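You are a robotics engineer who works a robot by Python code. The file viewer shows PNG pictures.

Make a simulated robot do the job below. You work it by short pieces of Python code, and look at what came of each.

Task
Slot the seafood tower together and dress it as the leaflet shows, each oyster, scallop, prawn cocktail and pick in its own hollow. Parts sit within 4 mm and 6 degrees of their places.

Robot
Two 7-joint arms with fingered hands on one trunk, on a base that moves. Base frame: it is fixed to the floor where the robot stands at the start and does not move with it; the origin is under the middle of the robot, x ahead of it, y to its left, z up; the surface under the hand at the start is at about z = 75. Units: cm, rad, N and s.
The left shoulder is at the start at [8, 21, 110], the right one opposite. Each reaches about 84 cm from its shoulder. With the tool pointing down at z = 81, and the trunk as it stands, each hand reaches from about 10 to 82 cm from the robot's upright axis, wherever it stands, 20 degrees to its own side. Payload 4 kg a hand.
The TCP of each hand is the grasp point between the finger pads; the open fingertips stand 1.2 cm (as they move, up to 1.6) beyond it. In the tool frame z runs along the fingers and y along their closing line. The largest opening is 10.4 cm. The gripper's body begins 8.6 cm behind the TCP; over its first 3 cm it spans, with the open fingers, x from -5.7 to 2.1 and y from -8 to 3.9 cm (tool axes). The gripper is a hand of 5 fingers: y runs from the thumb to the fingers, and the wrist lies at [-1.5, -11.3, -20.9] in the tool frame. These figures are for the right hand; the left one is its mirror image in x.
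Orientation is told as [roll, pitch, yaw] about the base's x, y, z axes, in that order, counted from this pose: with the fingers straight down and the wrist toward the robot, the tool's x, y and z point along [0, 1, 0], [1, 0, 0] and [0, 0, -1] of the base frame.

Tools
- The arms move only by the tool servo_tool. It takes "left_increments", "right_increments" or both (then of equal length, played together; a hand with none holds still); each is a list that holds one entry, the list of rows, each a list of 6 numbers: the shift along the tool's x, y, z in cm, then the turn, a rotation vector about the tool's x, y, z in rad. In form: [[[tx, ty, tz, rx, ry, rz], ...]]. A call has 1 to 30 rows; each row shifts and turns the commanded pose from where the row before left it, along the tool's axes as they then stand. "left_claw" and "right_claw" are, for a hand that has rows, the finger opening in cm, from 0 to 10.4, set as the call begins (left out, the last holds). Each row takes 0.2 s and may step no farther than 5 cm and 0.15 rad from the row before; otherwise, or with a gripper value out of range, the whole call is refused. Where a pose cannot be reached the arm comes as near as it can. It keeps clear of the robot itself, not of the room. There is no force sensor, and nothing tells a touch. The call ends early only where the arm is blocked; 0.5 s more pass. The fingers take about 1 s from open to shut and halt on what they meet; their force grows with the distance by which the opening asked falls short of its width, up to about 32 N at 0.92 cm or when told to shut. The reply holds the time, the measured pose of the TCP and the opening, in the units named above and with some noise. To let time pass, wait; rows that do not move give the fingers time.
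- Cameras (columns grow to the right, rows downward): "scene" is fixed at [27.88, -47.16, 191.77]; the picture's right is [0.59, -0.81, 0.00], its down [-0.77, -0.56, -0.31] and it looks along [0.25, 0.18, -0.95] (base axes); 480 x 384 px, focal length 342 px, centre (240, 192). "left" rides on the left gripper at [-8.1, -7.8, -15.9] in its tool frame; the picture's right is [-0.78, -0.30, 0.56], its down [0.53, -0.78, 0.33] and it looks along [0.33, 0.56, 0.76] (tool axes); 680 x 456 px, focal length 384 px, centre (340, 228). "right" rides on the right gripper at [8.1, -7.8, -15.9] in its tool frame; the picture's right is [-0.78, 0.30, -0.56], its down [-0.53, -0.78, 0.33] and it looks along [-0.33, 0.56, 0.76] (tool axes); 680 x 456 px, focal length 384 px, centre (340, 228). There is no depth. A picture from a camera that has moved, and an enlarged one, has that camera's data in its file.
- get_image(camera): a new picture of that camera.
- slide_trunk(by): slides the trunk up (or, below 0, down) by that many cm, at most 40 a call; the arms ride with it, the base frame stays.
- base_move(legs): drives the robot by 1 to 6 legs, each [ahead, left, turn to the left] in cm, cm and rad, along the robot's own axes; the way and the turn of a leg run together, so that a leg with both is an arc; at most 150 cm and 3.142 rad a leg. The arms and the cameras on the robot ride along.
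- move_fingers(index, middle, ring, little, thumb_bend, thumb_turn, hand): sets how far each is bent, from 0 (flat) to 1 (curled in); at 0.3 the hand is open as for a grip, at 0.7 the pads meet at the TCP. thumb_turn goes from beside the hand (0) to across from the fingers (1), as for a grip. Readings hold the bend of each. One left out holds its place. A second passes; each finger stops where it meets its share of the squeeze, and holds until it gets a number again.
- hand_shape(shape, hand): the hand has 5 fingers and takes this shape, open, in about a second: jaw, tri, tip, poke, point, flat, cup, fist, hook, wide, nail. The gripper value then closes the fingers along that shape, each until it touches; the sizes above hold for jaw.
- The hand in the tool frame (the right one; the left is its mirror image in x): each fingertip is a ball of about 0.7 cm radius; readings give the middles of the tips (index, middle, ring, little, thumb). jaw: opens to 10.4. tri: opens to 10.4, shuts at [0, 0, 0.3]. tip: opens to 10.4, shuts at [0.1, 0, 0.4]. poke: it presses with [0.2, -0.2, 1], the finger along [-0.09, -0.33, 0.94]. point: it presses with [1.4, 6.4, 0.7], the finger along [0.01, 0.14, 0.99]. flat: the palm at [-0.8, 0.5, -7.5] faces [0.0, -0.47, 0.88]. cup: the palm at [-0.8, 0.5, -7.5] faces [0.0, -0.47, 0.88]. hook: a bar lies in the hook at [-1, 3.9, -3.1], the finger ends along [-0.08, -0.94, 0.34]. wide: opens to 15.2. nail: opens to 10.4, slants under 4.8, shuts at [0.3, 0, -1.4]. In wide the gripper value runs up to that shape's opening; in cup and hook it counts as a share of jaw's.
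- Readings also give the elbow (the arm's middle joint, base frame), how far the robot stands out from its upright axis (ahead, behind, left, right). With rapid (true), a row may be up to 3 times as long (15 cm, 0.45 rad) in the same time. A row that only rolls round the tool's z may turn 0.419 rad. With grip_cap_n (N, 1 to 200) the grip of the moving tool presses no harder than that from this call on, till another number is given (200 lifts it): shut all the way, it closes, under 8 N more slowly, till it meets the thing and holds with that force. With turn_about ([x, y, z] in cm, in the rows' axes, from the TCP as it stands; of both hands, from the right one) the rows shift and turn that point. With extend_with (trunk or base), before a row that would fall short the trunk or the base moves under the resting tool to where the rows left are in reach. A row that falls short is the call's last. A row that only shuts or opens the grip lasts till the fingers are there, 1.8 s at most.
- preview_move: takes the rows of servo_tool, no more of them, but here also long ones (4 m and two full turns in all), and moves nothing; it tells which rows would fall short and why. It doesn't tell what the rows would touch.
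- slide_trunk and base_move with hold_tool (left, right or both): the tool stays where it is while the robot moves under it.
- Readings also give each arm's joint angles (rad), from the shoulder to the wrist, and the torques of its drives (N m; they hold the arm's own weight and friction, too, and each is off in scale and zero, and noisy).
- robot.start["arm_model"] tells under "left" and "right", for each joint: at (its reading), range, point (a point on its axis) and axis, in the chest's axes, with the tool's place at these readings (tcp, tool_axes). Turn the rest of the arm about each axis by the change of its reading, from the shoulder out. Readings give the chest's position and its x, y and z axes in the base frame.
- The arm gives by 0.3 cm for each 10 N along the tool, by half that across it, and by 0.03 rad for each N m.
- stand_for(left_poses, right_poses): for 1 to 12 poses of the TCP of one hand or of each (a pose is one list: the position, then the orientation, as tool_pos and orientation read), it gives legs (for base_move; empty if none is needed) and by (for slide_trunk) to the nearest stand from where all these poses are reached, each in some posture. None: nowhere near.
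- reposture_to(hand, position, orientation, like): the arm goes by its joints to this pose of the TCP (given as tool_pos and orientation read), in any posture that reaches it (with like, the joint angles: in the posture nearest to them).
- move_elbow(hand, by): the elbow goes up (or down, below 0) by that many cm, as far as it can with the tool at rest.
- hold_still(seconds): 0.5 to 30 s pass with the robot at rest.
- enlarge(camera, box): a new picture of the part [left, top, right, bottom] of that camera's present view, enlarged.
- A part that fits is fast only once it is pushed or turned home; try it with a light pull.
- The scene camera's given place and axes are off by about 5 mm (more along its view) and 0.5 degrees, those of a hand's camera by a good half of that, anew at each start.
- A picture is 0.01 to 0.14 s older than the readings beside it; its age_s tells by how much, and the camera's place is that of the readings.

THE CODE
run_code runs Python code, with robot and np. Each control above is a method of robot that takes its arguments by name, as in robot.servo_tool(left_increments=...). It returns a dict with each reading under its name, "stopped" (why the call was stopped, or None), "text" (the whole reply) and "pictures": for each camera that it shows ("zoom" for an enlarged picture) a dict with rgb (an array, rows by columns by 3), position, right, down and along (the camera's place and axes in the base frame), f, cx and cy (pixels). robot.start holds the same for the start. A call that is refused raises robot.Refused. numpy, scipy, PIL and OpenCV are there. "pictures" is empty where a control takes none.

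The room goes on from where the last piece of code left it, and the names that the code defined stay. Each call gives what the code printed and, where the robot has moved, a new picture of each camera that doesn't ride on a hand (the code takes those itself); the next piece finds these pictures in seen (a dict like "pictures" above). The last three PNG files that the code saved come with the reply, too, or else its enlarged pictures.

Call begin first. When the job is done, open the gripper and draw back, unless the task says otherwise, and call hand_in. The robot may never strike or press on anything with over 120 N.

Request:
begin()

```text
The code runs in /workdir/runs/start0.
time_s: 0.0
left_tool_pos: [49.82, -9.97, 108.08]
left_orientation: [0.002, 0.0, 0.0]
left_opening: 10.38
left_shape: jaw
left_bend: [0.3, 0.3, 0.3, 0.3, 0.3, 0.97]
left_fingertips: [[-0.6, 5.89, 0.34], [1.05, 5.82, 0.35], [2.82, 6.07, 0.01], [4.23, 5.74, -1.92], [0.05, -5.9, 0.21]]
left_joint angles: [-0.237, 1.642, -0.909, 1.253, 0.688, -2.014, 1.07]
left_joint torques: [-2.48, 15.33, 2.31, 0.56, -0.78, 0.55, -0.25]
left_elbow: [37.59, 15.63, 110.82]
right_tool_pos: [36.05, -37.67, 103.6]
right_orientation: [-0.002, 0.002, 0.0]
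right_opening: 10.37
right_shape: jaw
right_bend: [0.3, 0.3, 0.3, 0.3, 0.3, 0.97]
right_fingertips: [[0.61, 5.77, 0.33], [-1.01, 5.94, 0.43], [-2.81, 5.91, -0.02], [-4.33, 5.76, -1.92], [0.02, -5.94, 0.29]]
right_joint angles: [1.379, 1.244, -0.557, 2.023, 1.349, -2.012, 0.286]
right_joint torques: [1.07, 10.1, 2.93, -0.01, -0.34, 0.96, -0.08]
right_elbow: [12.41, -48.47, 98.85]
trunk travel left (down, up): [-47.5, 36.5]
robot x, y, heading: [-0.04, 0.14, -0.001]
stands out: [57.4, 27.0, 28.6, 55.4]
chest position: [0.27, -0.22, 109.91]
chest axes: [[1.0, 0.0, -0.0024], [0.0, 1.0, 0.0016], [0.0024, -0.0016, 1.0]]
at 0 s; pictures: scene
```

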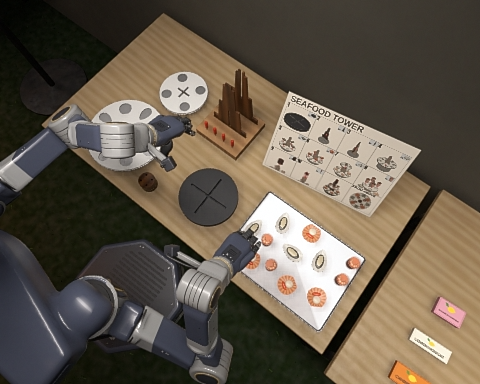

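```python
from PIL import Image
import json
print(robot.start.keys())
print(robot.start['arm_model'])
r=robot.enlarge(camera='scene',box=[255,85,430,225])
z=r['pictures']['zoom']; print(z['rgb'].shape, {k:v for k,v in z.items() if k!='rgb'})
Image.fromarray(z['rgb']).save('a.png')
r=robot.get_image(camera='left'); Image.fromarray(r['pictures']['left']['rgb']).save('b.png')
r=robot.get_image(camera='right'); Image.fromarray(r['pictures']['right']['rgb']).save('c.png')
print(r['text'])
```

```text
dict_keys(['stopped', 'text', 'time_s', 'left_tool_pos', 'left_orientation', 'left_opening', 'left_shape', 'left_bend', 'left_fingertips', 'left_joint angles', 'left_joint torques', 'left_elbow', 'right_tool_pos', 'right_orientation', 'right_opening', 'right_shape', 'right_bend', 'right_fingertips', 'right_joint angles', 'right_joint torques', 'right_elbow', 'trunk travel left (down, up)', 'robot x, y, heading', 'stands out', 'chest position', 'chest axes', 'pictures', 'arm_model'])
{'left': {'at': [-0.23702, 1.64201, -0.90914, 1.25262, 0.68818, -2.01446, 1.06954], 'range': [[-1.8675, 1.8675], [-1.15192, 2.16421], [-2.56563, 2.56563], [0.03491, 2.56563], [-2.86234, 2.86234], [-2.00713, 2.00713], [-3.00197, 3.00197]], 'point': [[7.72, 21.19, 6.99], [7.74, 21.18, -0.01], [16.47, 19.07, 0.66], [37.28, 15.67, 0.98], [36.12, 8.04, 7.04], [37.87, -8.09, 19.4], [42.1, -8.1, 13.83]], 'axis': [[-0.0024, 0.0016, 1.0], [-0.2347, -0.9721, 0.001], [-0.9694, 0.234, -0.0737], [-0.0879, -0.6117, -0.7862], [-0.0857, 0.791, -0.6058], [-0.6983, -0.4814, -0.5298], [-0.6051, 0.0015, 0.7962]], 'slides': [False, False, False, False, False, False, False], 'tcp': [49.3, -9.63, -1.47], 'tool_axes': [[0.0001, 1.0, -0.0019], [1.0, -0.0001, 0.0041], [0.0041, -0.0019, -1.0]]}, 'right': {'at': [1.37881, 1.24425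, -0.55589, 2.02214, 1.34896, -2.01271, 0.28606], 'range': [[-1.8675, 1.8675], [-1.15192, 2.16421], [-2.56563, 2.56563], [0.03491, 2.56563], [-2.86234, 2.86234], [-2.00713, 2.00713], [-3.00197, 3.00197]], 'point': [[7.72, -20.81, 7.06], [7.74, -20.82, 0.06], [9.37, -29.2, -2.81], [12.05, -48.4, -11.12], [15.37, -44.12, -2.95], [24.19, -38.88, 14.69], [28.42, -38.89, 9.11]], 'axis': [[0.0024, -0.0016, -1.0], [-0.9816, -0.1908, -0.002], [0.1815, -0.9303, -0.3189], [-0.8027, -0.3275, 0.4985], [0.4321, 0.2569, 0.8645], [0.2245, -0.959, 0.1728], [0.6047, -0.0019, -0.7964]], 'slides': [False, False, False, False, False, False, False], 'tcp': [35.61, -37.42, -6.2], 'tool_axes': [[0.0002, 1.0, -0.0023], [1.0, -0.0002, 0.0037], [0.0037, -0.0023, -1.0]]}}
(384, 480, 3) {'position': array([ 27.88, -47.16, 191.77]), 'right': array([ 0.5854, -0.8108,  0.    ]), 'down': array([-0.7709, -0.5566, -0.3098]), 'along': array([ 0.2512,  0.1814, -0.9508]), 'f': 938.0, 'cx': -41.1, 'cy': 293.5, 'age_s': 0.106}
taken
at 0 s; pictures: a.png, b.png, c.png
```

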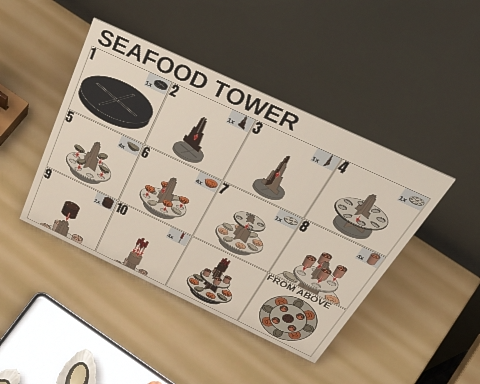

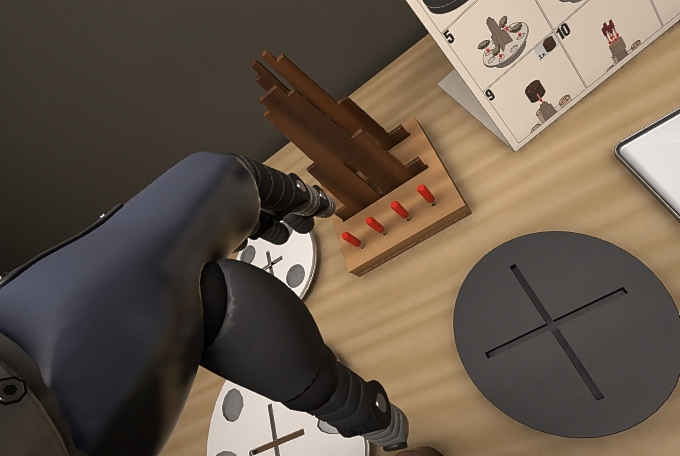

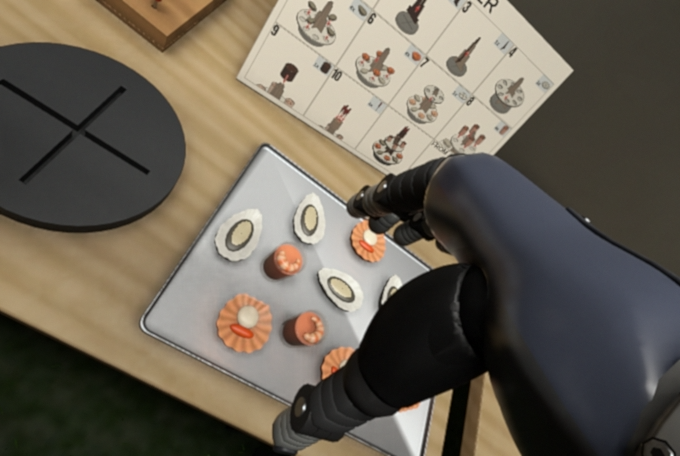

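```python
def Z(cam,box,name=None,scale=2):
    r=robot.enlarge(camera=cam,box=box)
    z=r['pictures']['zoom']
    if name:
        im=Image.fromarray(z['rgb']); im=im.resize((im.width*scale,im.height*scale),Image.LANCZOS); im.save(name)
    return z
Z('scene',[270,95,350,159],'a.png')
Z('scene',[335,120,415,184],'b.png')
Z('scene',[260,140,340,204],'c.png')
```

```text
at 0 s; pictures: a.png, b.png, c.png
```

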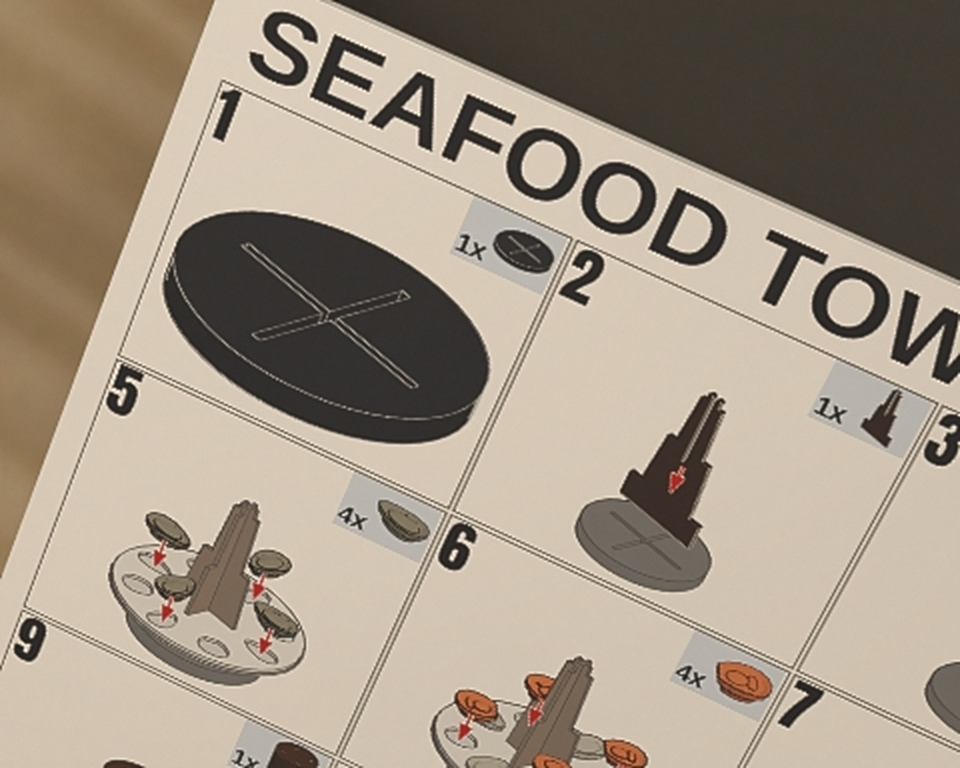

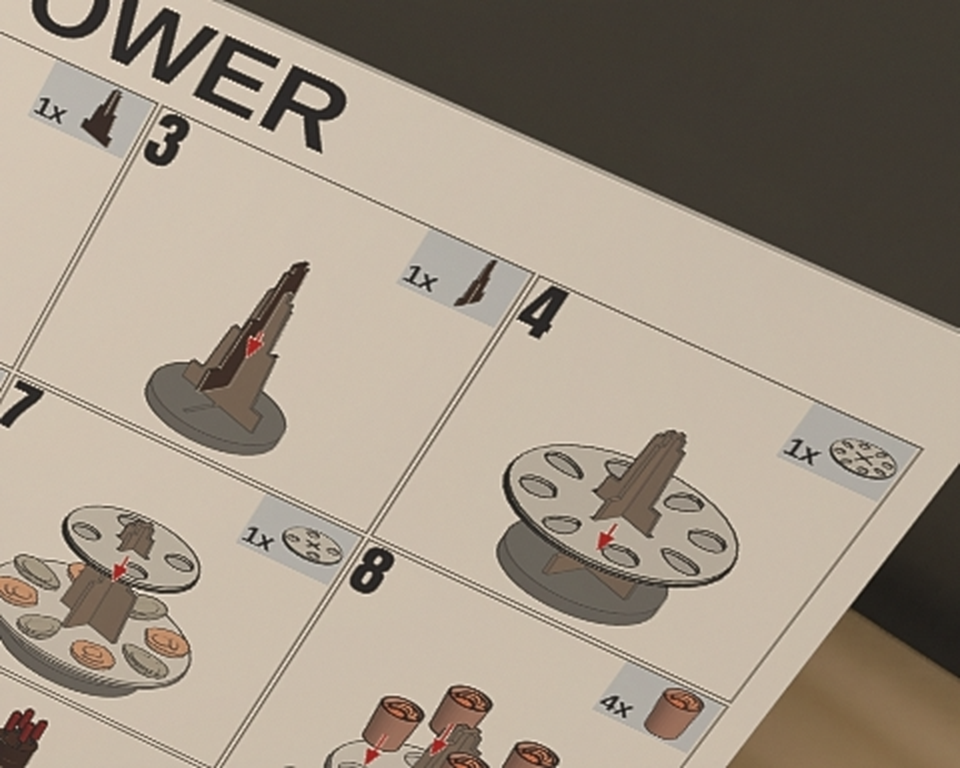

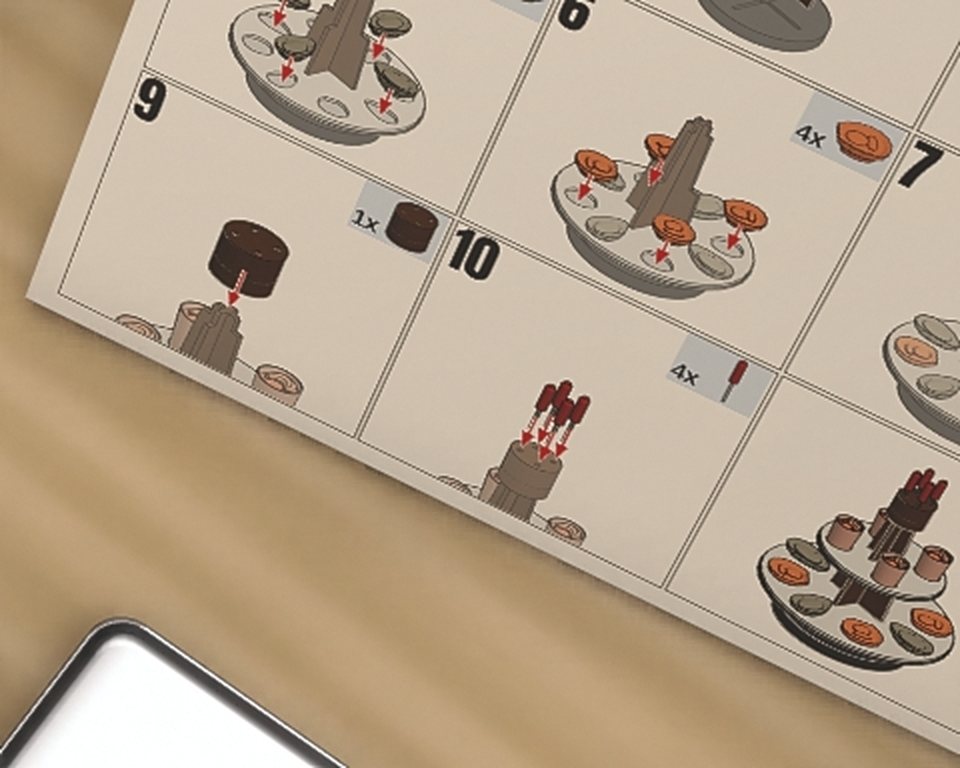

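```python
Z('scene',[315,155,395,219],'a.png')
Z('scene',[150,60,275,160],'b.png')
Z('scene',[200,185,390,337],'c.png')
```

```text
at 0 s; pictures: a.png, b.png, c.png
```

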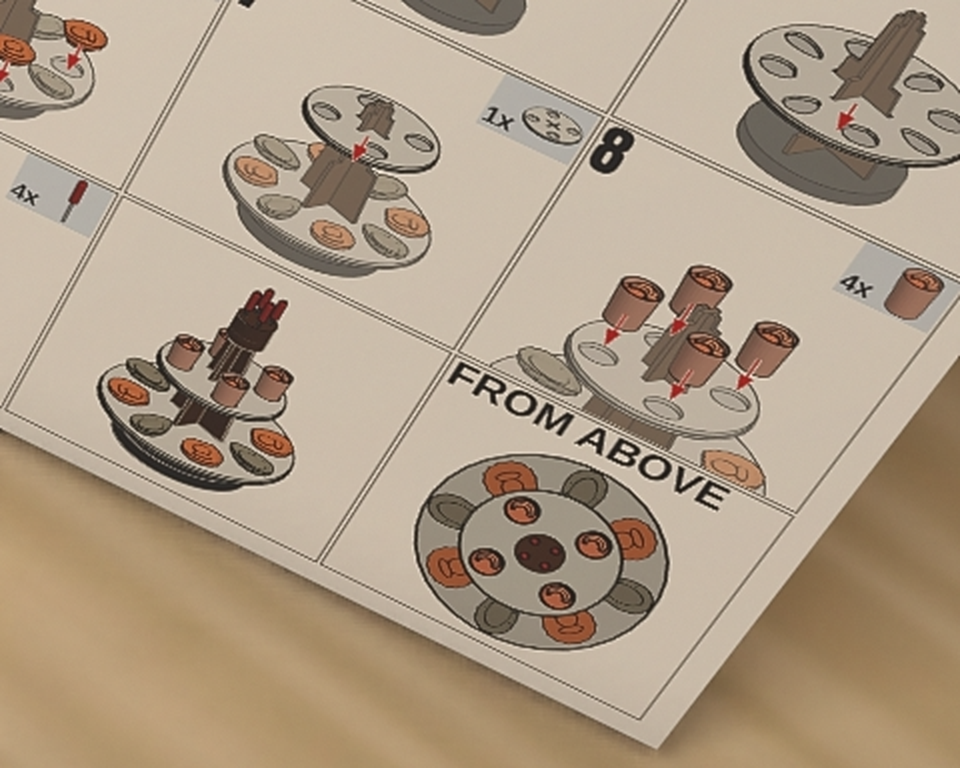

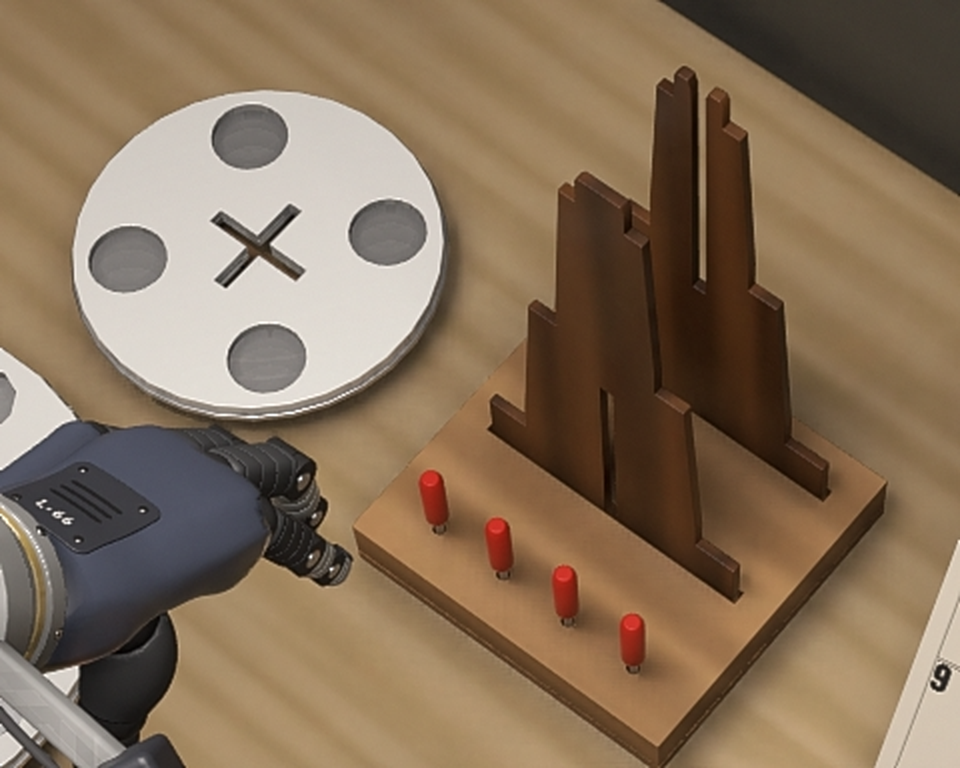

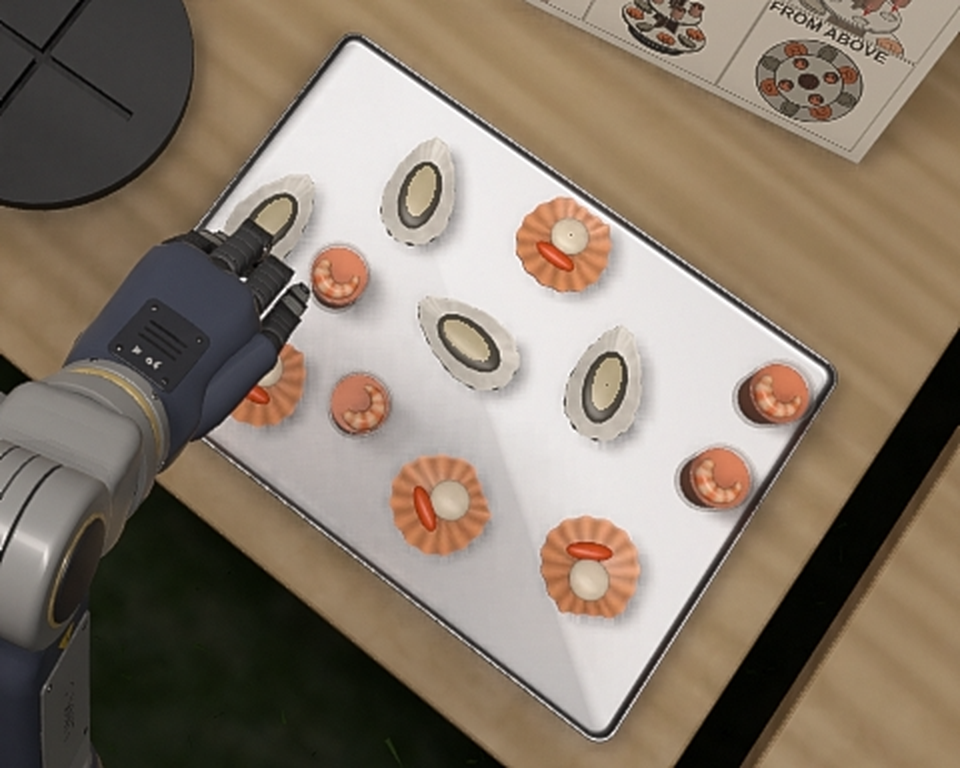

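```python
from scipy.spatial.transform import Rotation as Rot
import cv2, time
np.set_printoptions(precision=2,suppress=True,linewidth=160)
R0=np.array([[0,1,0],[1,0,0],[0,0,-1.]]).T
def RM(rpy): return Rot.from_euler('xyz',rpy).as_matrix()@R0
def RPY(R): return Rot.from_matrix(R@R0.T).as_euler('xyz')
def ray(p,u,v):
    d=p['along']+p['right']*(u-p['cx'])/p['f']+p['down']*(v-p['cy'])/p['f']
    return np.array(p['position']),d/np.linalg.norm(d)
def onz(p,u,v,z):
    o,d=ray(p,u,v); return o+d*(z-o[2])/d[2]
def proj(p,X):
    X=np.array(X,float)-p['position']
    zz=X@p['along']
    return np.stack([p['cx']+p['f']*(X@p['right'])/zz,p['cy']+p['f']*(X@p['down'])/zz],-1)
def tri(obs):
    A=np.zeros((3,3));b=np.zeros(3)
    for p,u,v in obs:
        o,d=ray(p,u,v);M=np.eye(3)-np.outer(d,d);A+=M;b+=M@o
    X=np.linalg.solve(A,b)
    return X,[np.linalg.norm(np.cross(X-ray(p,u,v)[0],ray(p,u,v)[1])) for p,u,v in obs]
S=robot.get_image(camera='scene')['pictures']['scene']
for n,(u,v,z) in dict(base=(208,196,77),small=(183,92,77),big=(127,135,77),cap=(148,181,78),t1=(269,192,76),t2=(366,259,76),t3=(319,330,76),r1=(196,128,77),r2=(235,157,77),r3=(265,125,77),tab1=(163,14,75),tab2=(430,187,75),tab3=(322,352,75),tab4=(44,122,75),lf1=(262,164,75),lf2=(370,216,75)).items():
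    print(n,onz(S,u,v,z))
def ortho(p,x0,x1,y0,y1,z,ppc=20):
    # picture: up = +x, left = +y
    H=int((x1-x0)*ppc);W=int((y1-y0)*ppc)
    xs=x1-(np.arange(H)+.5)/ppc; ys=y1-(np.arange(W)+.5)/ppc
    X=np.stack([np.repeat(xs[:,None],W,1),np.repeat(ys[None],H,0),np.full((H,W),z)],-1)
    uv=proj(p,X).astype(np.float32)-0.5
    return cv2.remap(p['rgb'],uv[...,0],uv[...,1],cv2.INTER_CUBIC)
def grid(im,x0,x1,y0,y1,ppc,step=5):
    im=im.copy()
    for x in np.arange(np.ceil(x0/step)*step,x1,step):
        v=int((x1-x)*ppc); ov=im.copy(); cv2.line(ov,(0,v),(im.shape[1],v),(0,255,255),1); im=cv2.addWeighted(ov,.3,im,.7,0); cv2.putText(im,'%g'%x,(2,v-2),0,.4,(0,255,255),1)
    for y in np.arange(np.ceil(y0/step)*step,y1,step):
        u=int((y1-y)*ppc); ov=im.copy(); cv2.line(ov,(u,0),(u,im.shape[0]),(0,255,255),1); im=cv2.addWeighted(ov,.3,im,.7,0); cv2.putText(im,'%g'%y,(u+2,12),0,.4,(0,255,255),1)
    return im
def save(im,name,scale=1):
    im=Image.fromarray(im)
    if scale!=1: im=im.resize((int(im.width*scale),int(im.height*scale)),Image.LANCZOS)
    im.save(name)
save(grid(ortho(S,15,105,-90,60,76,8),15,105,-90,60,8,10),'a.png')
```

```text
base [ 50.42 -17.01  77.  ]
small [78.45 16.79 77.  ]
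big [51.65 22.03 77.  ]
cap [42.21  3.32 78.  ]
t1 [ 64.51 -33.44  76.  ]
t2 [ 64.03 -73.07  76.  ]
t3 [ 35.99 -71.96  76.  ]
r1 [69.03  2.96 77.  ]
r2 [ 68.03 -15.91  77.  ]
r3 [ 85.26 -17.35  77.  ]
tab1 [104.88  49.51  75.  ]
tab2 [100.4  -79.36  75.  ]
tab3 [ 31.17 -76.3   75.  ]
tab4 [37.55 52.85 75.  ]
lf1 [ 72.29 -25.1   75.  ]
lf2 [ 78.26 -67.07  75.  ]
at 0 s; pictures: a.png
```

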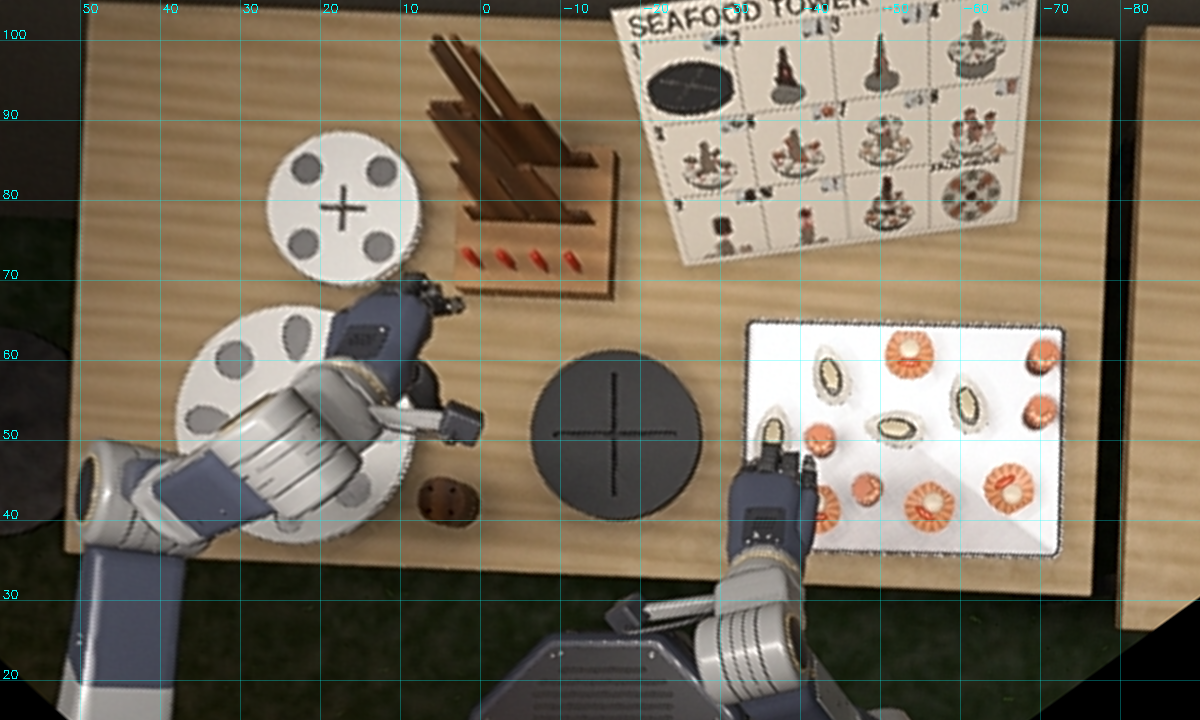

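```python
last={}
def upd(r):
    global last
    if 'left_tool_pos' in r: last=r
    return r
upd(robot.start)
def pose(h): return np.array(last[h+'_tool_pos'],float),RM(last[h+'_orientation'])
def mkrows(p0,Ra,p1,Rb,step=3.0,rstep=0.12,n=None):
    p0=np.array(p0,float);p1=np.array(p1,float)
    rv=Rot.from_matrix(Ra.T@Rb).as_rotvec()
    if n is None: n=int(max(1,np.ceil(np.linalg.norm(p1-p0)/step),np.ceil(np.linalg.norm(rv)/rstep)))
    rows=[];R=Ra.copy();dR=Rot.from_rotvec(rv/n).as_matrix()
    for i in range(n):
        rows.append([float(x) for x in list(R.T@(p1-p0)/n)+list(rv/n)]);R=R@dR
    return rows
def st(h=None):
    for k in ([h] if h else ['left','right']):
        print(k,'pos',last[k+'_tool_pos'],'rpy',last[k+'_orientation'],'open',last[k+'_opening'],'q',last[k+'_joint angles'],'elb',last[k+'_elbow'])
def go(h,p=None,R=None,claw=None,step=3.0,rstep=0.12,d=None,verbose=True,**kw):
    p0,Ra=pose(h)
    if p is None: p=p0
    p=np.array(p,float)
    if d is not None: p=p+np.array(d,float)
    if R is None: R=Ra
    R=np.array(R,float)
    if R.shape==(3,): R=RM(R)
    rows=mkrows(p0,Ra,p,R,step,rstep)
    while rows:
        a={h+'_increments':[rows[:30]]}; rows=rows[30:]
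        if claw is not None: a[h+'_claw']=claw
        r=upd(robot.servo_tool(**a,**kw))
        if r['stopped']: print('STOPPED',r['stopped']); break
    p1,Rb=pose(h)
    e=p1-p; er=Rot.from_matrix(Rb@R.T).as_rotvec()
    if verbose: print(h,'at',p1,'err',e,'rerr(deg)',np.degrees(er),'open',last[h+'_opening'])
    return r
def pv(h,p,R):
    p0,Ra=pose(h); R=np.array(R,float)
    if R.shape==(3,): R=RM(R)
    rows=mkrows(p0,Ra,p,R,5,0.15)
    if len(rows)>30: rows=mkrows(p0,Ra,p,R,n=30)
    r=robot.preview_move(**{h+'_increments':[rows]}); print(r['text']); return r
def pic(cam,name=None,scale=1):
    r=robot.get_image(camera=cam); p=r['pictures'][cam]
    if name: save(p['rgb'],name,scale)
    return p
r=go('left',[45,30,108],[0,0,0])
print(r['text'])
L1=pic('left','a.png',1.5)
```

```text
left at [ 44.64  30.1  107.96] err [-0.36  0.1  -0.04] rerr(deg) [ 0.11  0.11 -0.  ] open 10.38
time_s: 3.9
left_tool_pos: [44.64, 30.1, 107.96]
left_orientation: [0.002, 0.002, 0.0]
left_opening: 10.38
left_shape: jaw
left_bend: [0.3, 0.3, 0.3, 0.3, 0.3, 0.97]
left_fingertips: [[-0.6, 5.89, 0.34], [1.05, 5.82, 0.35], [2.82, 6.07, 0.01], [4.23, 5.74, -1.92], [0.05, -5.9, 0.21]]
left_joint angles: [1.218, 1.681, -0.85, 1.826, 1.484, -1.712, 0.59]
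left_joint torques: [-2.06, 11.84, 2.96, -1.64, -0.5, 0.78, -0.21]
left_elbow: [16.88, 49.7, 111.21]
right_tool_pos: [36.14, -37.63, 103.54]
right_orientation: [-0.002, 0.002, 0.0]
right_opening: 10.37
right_shape: jaw
right_bend: [0.3, 0.3, 0.3, 0.3, 0.3, 0.97]
right_fingertips: [[0.61, 5.77, 0.33], [-1.01, 5.94, 0.43], [-2.81, 5.91, -0.02], [-4.33, 5.76, -1.92], [0.02, -5.94, 0.29]]
right_joint angles: [1.372, 1.265, -0.546, 2.007, 1.361, -2.019, 0.293]
right_joint torques: [1.0, 10.06, 2.88, -0.06, -0.38, 0.93, -0.07]
right_elbow: [12.65, -48.57, 98.55]
left joints allow a turn about the tool's z of: [1.745, -0.349]
trunk travel left (down, up): [-47.5, 36.5]
robot x, y, heading: [-0.04, 0.14, -0.001]
stands out: [52.2, 27.0, 56.5, 55.5]
chest position: [0.19, 0.07, 109.33]
chest axes: [[1.0, 0.0, -0.0018], [0.0, 1.0, 0.0001], [0.0018, -0.0001, 1.0]]
at 4 s; pictures: scene, a.png
```

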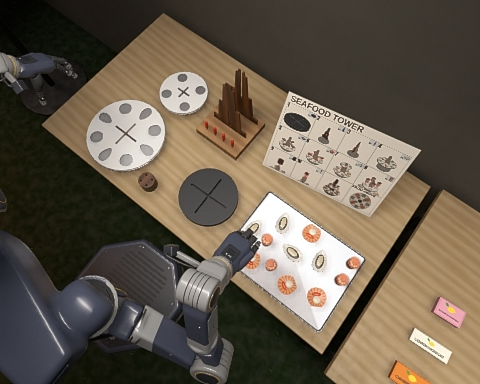

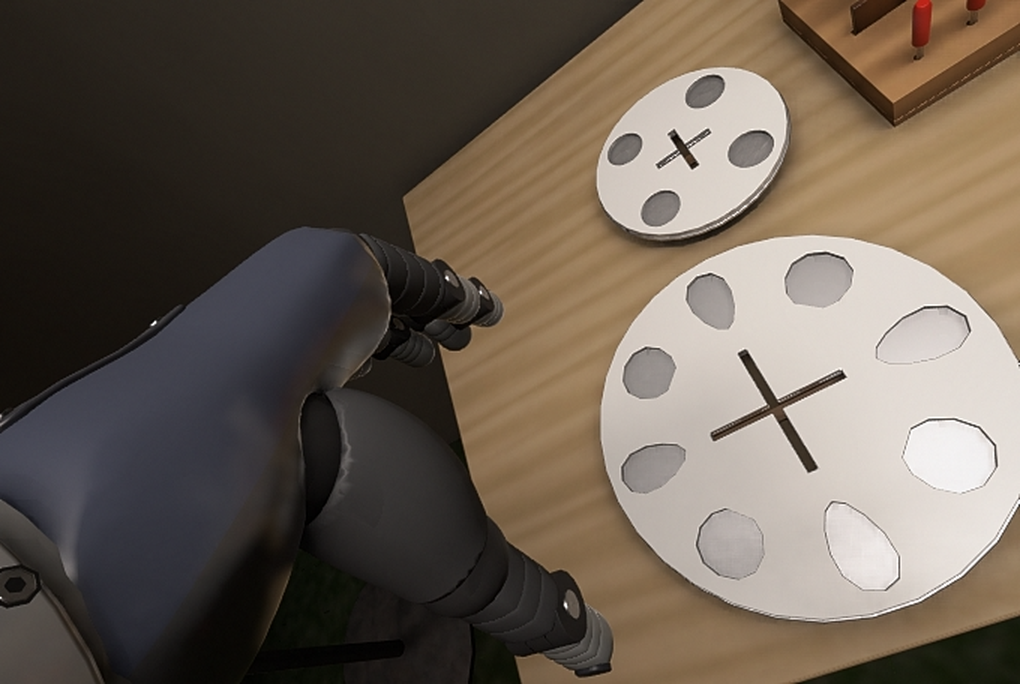

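```python
Sbig=Z('scene',[75,90,185,200],'a.png')
Lz1=Z('left',[390,35,550,170],'b.png',1.5)
Lz2=Z('left',[390,150,680,430],'c.png',1.5)
```

```text
Traceback (most recent call last):
  File "code6", line 3, in <module>
    Lz1=Z('left',[390,35,550,170],'b.png',1.5)
  File "code2", line 5, in Z
    im=Image.fromarray(z['rgb']); im=im.resize((im.width*scale,im.height*scale),Image.LANCZOS); im.save(name)
                                     ~~~~~~~~~^^^^^^^^^^^^^^^^^^^^^^^^^^^^^^^^^^^^^^^^^^^^^^^^
TypeError: 'float' object cannot be interpreted as an integer
at 4 s; pictures: a.png
```

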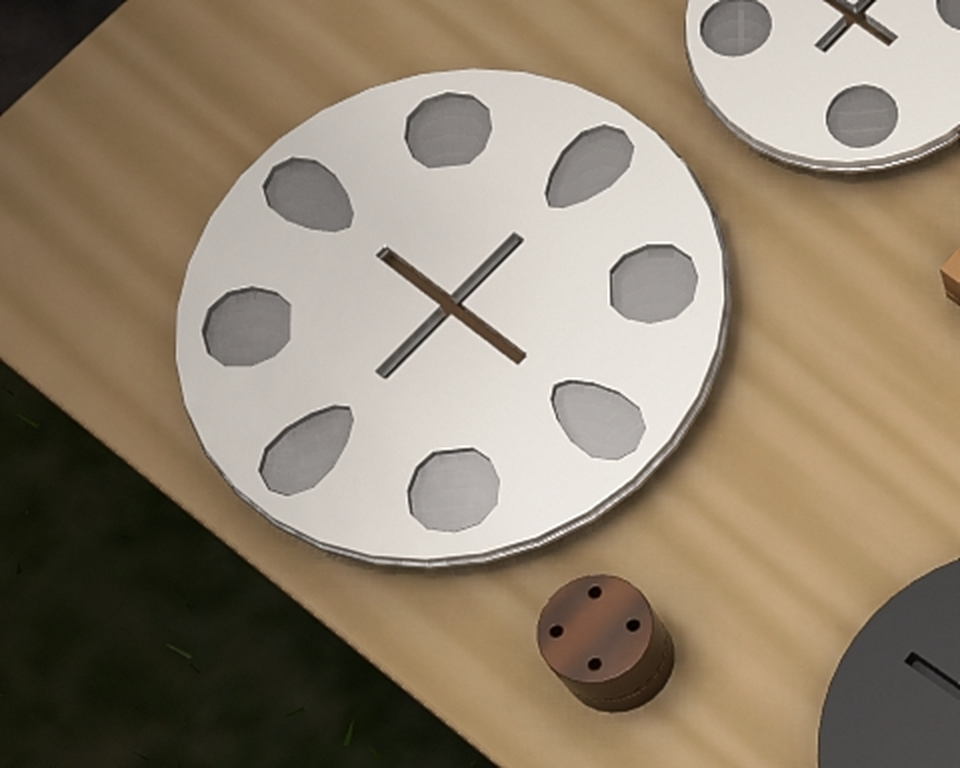

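```python
def Z(cam,box,name=None,scale=None):
    r=robot.enlarge(camera=cam,box=[int(round(b)) for b in box])
    z=r['pictures']['zoom']
    if scale is None: scale=2 if cam=='scene' else 1.5
    if name: save(z['rgb'],name,scale)
    return z
Lz1=Z('left',[390,35,550,170],'b.png')
Lz2=Z('left',[390,150,680,430],'c.png')
print(onz(S,52,87,0),onz(S,5,20,100))
pv('left',[42,48,86],[0,-0.85,-0.5])
```

```text
[ 65.1  131.68   0.  ] [ 55.2   70.41 100.  ]
every row is in reach
left fingertips at the last pose, as now bent (base frame): [[45.6, 45.4, 90.3], [46.6, 46.8, 90.3], [47.2, 48.4, 90.6], [46.5, 50.5, 91.6], [39.1, 49.6, 81.5]]
at 4 s; pictures: scene, b.png, c.png
```

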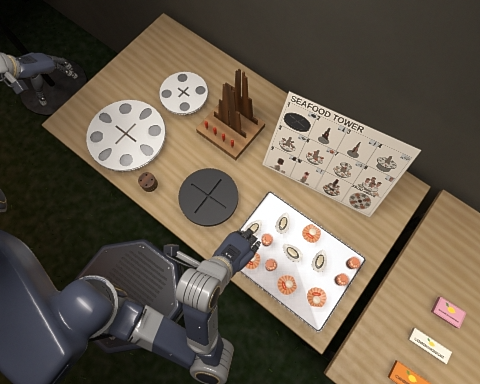

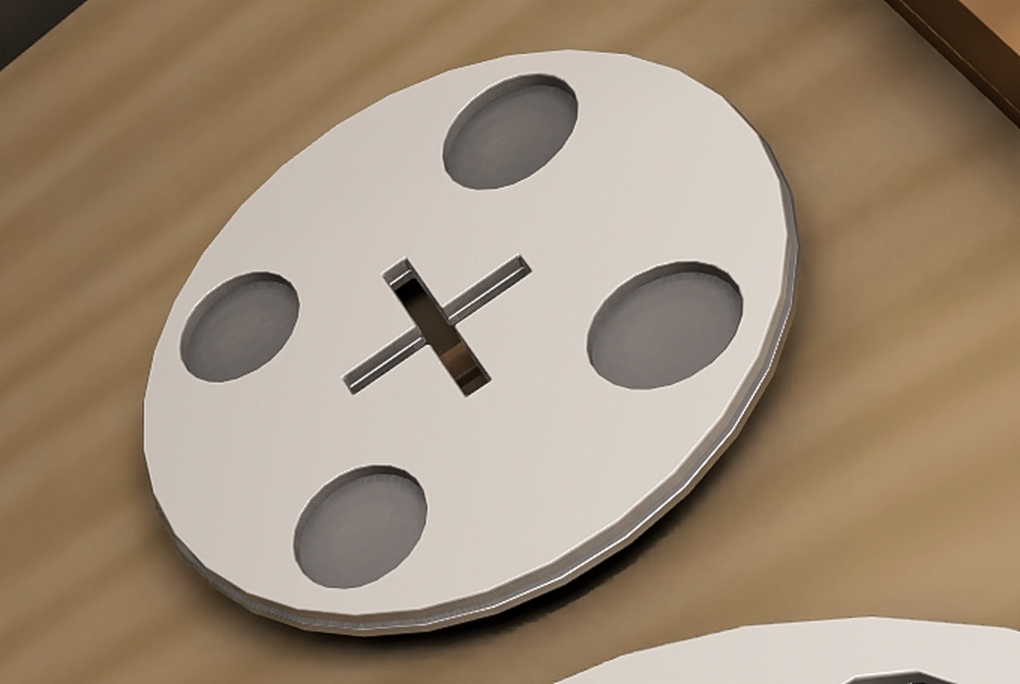

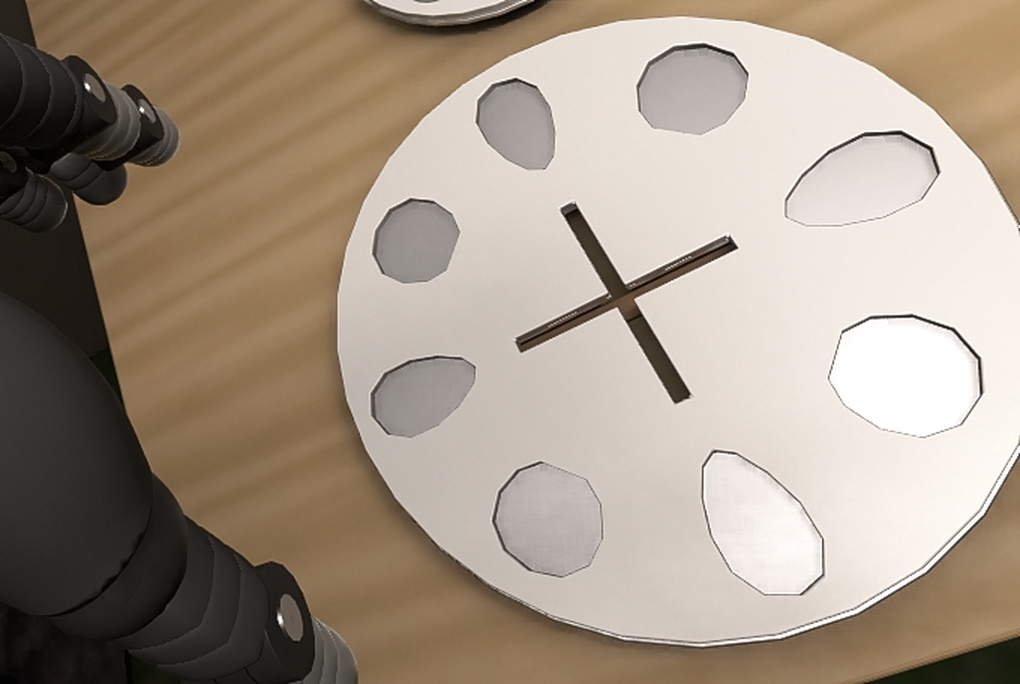

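```python
go('left',[40,52,100],[0,-0.85,-0.5])
go('left',[40,52,85],[0,-0.85,-0.5])
st('left')
L2=pic('left','a.png',1.5)
print(L2['position'],L2['along'],L2['right'])
```

```text
left at [ 40.41  52.01 100.13] err [0.41 0.01 0.13] rerr(deg) [-0.29 -0.3   0.16] open 10.38
left at [39.65 51.97 85.18] err [-0.35 -0.03  0.18] rerr(deg) [-0.01  0.07 -0.1 ] open 10.38
left pos [39.65, 51.97, 85.18] rpy [-0.001, -0.849, -0.501] open 10.38 q [1.604, 0.656, -0.541, 1.105, 1.824, -1.63, -1.464] elb [6.53, 37.65, 85.04]
[20.71 52.95 89.62] [ 0.98 -0.16 -0.09] [-0.18 -0.79 -0.59]
at 8 s; pictures: scene, a.png
```

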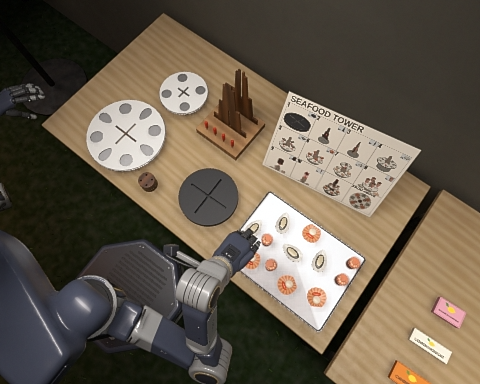

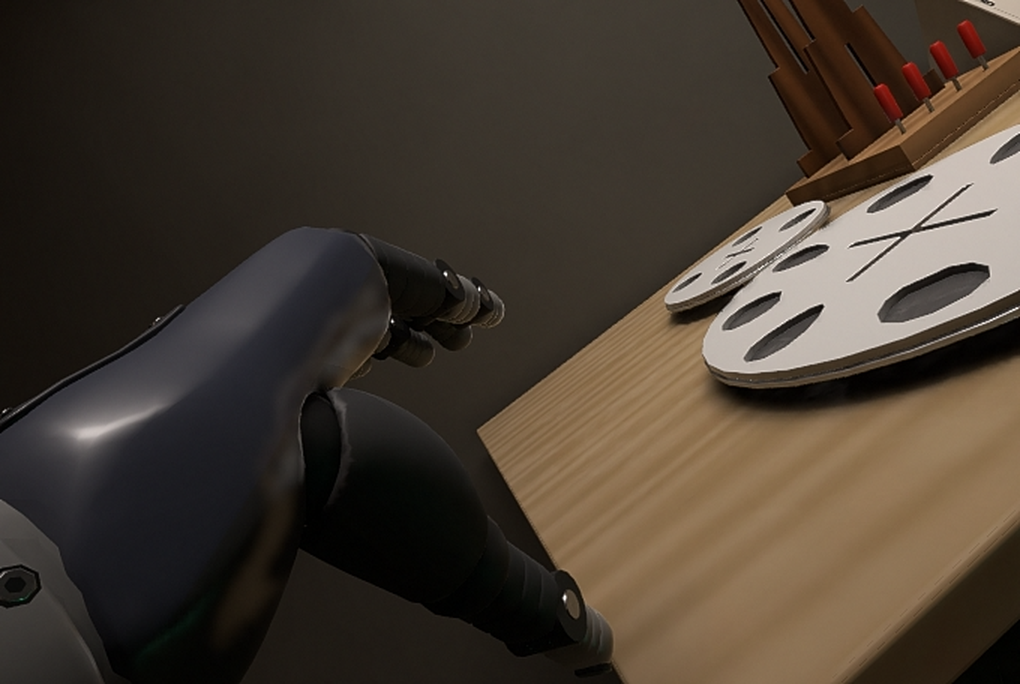

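```python
pv('left',[28,52,76],[0,-0.75,-0.75])
```

```text
every row is in reach
left fingertips at the last pose, as now bent (base frame): [[31.0, 48.5, 79.5], [32.3, 49.6, 79.5], [33.3, 51.0, 79.9], [33.2, 53.1, 81.1], [25.1, 54.8, 71.6]]
at 8 s; pictures: scene
```

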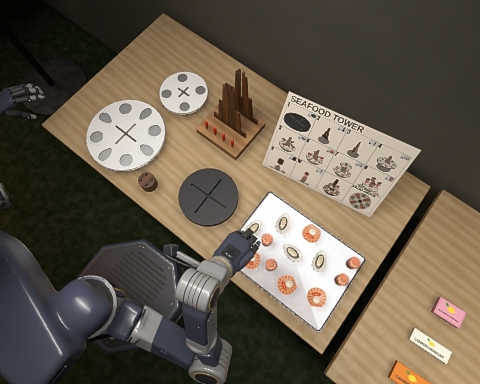

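```python
go('left',[28,52,85],[0,-0.75,-0.75])
go('left',[28,52,75],[0,-0.75,-0.75])
st('left')
L3=pic('left','a.png',1.5)
print(L3['position'],L3['along'],L3['right'])
def level(p,yaw=None,pitch=0,f=900,W=1100,H=700):
    # re-render picture as from a level camera
    if yaw is None: yaw=np.arctan2(p['along'][1],p['along'][0])
    al=np.array([np.cos(yaw)*np.cos(pitch),np.sin(yaw)*np.cos(pitch),np.sin(pitch)]); rt=np.array([np.sin(yaw),-np.cos(yaw),0]); dn=np.cross(al,rt)
    u,v=np.meshgrid(np.arange(W)+.5,np.arange(H)+.5)
    D=al+rt*((u-W/2)/f)[...,None]+dn*((v-H/2)/f)[...,None]
    uv=proj(p,p['position']+D*30).astype(np.float32)-.5
    return dict(rgb=cv2.remap(p['rgb'],uv[...,0],uv[...,1],cv2.INTER_CUBIC),position=p['position'],along=al,right=rt,down=dn,f=f,cx=W/2,cy=H/2)
def zoomat(cam,X,half,name=None,scale=None):
    p=pic(cam); u,v=proj(p,X); H,W=p['rgb'].shape[:2]
    hw=half;hh=half*H/W
    u=np.clip(u,hw,W-hw);v=np.clip(v,hh,H-hh)
    return Z(cam,[u-hw,v-hh,u+hw,v+hh],name,scale)
L3z=zoomat('left',[52,22,77],140,'b.png')
```

```text
left at [27.85 51.88 84.58] err [-0.15 -0.12 -0.42] rerr(deg) [0.01 0.07 0.13] open 10.38
left at [28.16 52.29 75.05] err [0.16 0.29 0.05] rerr(deg) [-0.04 -0.04  0.17] open 10.38
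left pos [28.16, 52.29, 75.05] rpy [0.0, -0.751, -0.747] open 10.38 q [1.728, 0.771, -0.703, 0.688, 1.756, -1.981, -1.892] elb [3.45, 40.36, 87.46]
[10.49 57.56 81.28] [ 0.91 -0.39 -0.18] [-0.41 -0.68 -0.61]
at 11 s; pictures: scene, a.png, b.png
```

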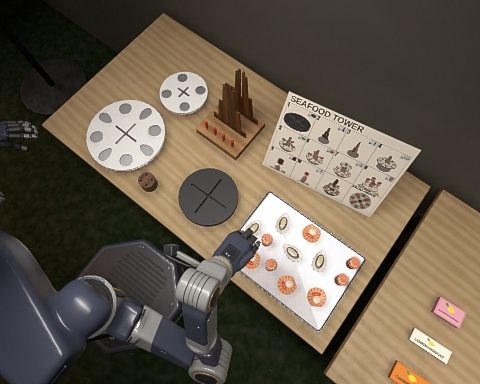

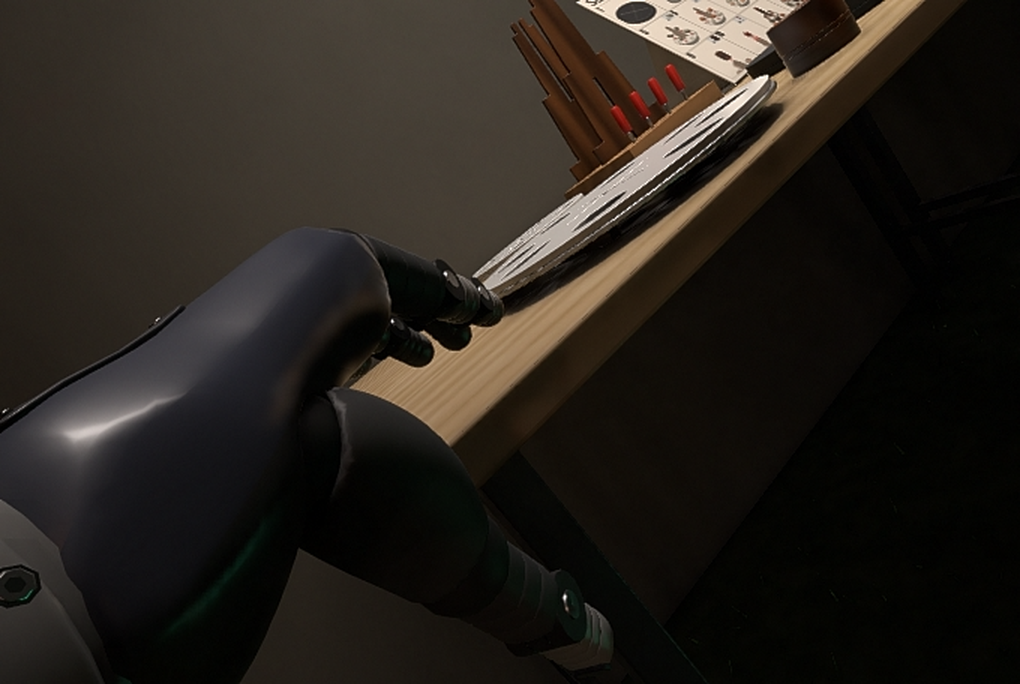

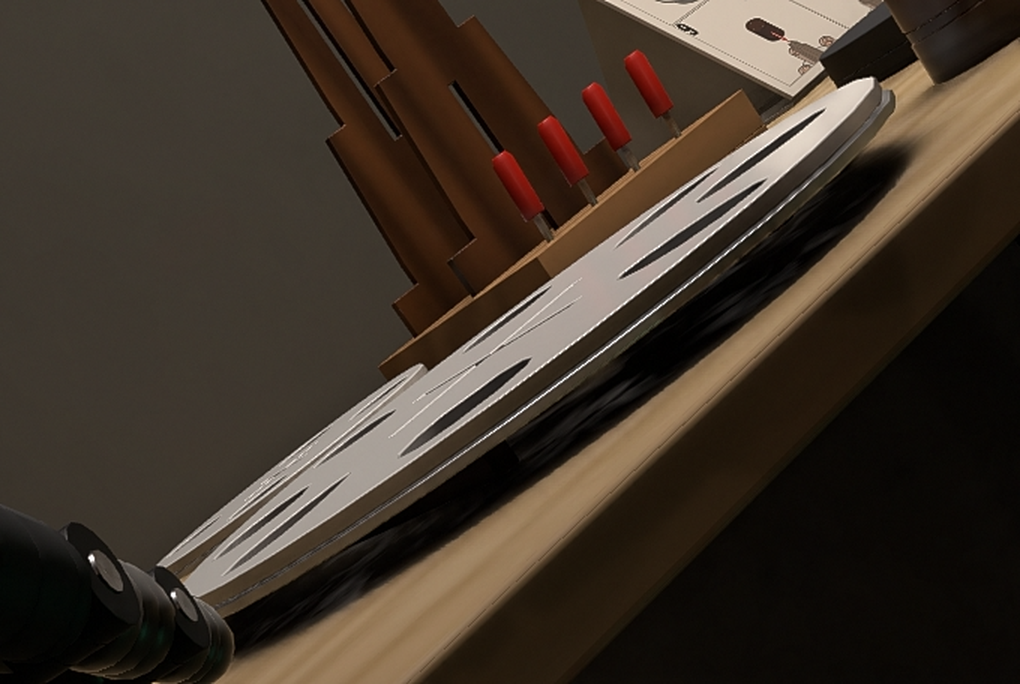

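```python
go('left',[27,48,72],[0,-0.8,-0.95])
st('left')
L4=pic('left')
L4z=zoomat('left',[52,22,77],130)
def gam(im,g=0.5): return (255*(im/255.)**g).astype(np.uint8)
print(L4['position'])
lv=level(L4,f=600); save(gam(lv['rgb'],0.6),'a.png')
d=np.array([52,22,77])-L4['position']
L4l=level(L4z,yaw=np.arctan2(d[1],d[0]),f=1600,W=1200,H=600); save(gam(L4l['rgb'],0.45),'b.png')
```

```text
left at [27.42 47.84 72.1 ] err [ 0.42 -0.16  0.1 ] rerr(deg) [ 0.28  0.2  -0.11] open 10.38
left pos [27.42, 47.84, 72.1] rpy [0.0, -0.794, -0.952] open 10.38 q [1.723, 0.831, -1.115, 0.567, 2.012, -2.012, -2.094] elb [2.97, 42.04, 89.08]
[11.04 56.85 77.41]
at 12 s; pictures: scene, a.png, b.png
```

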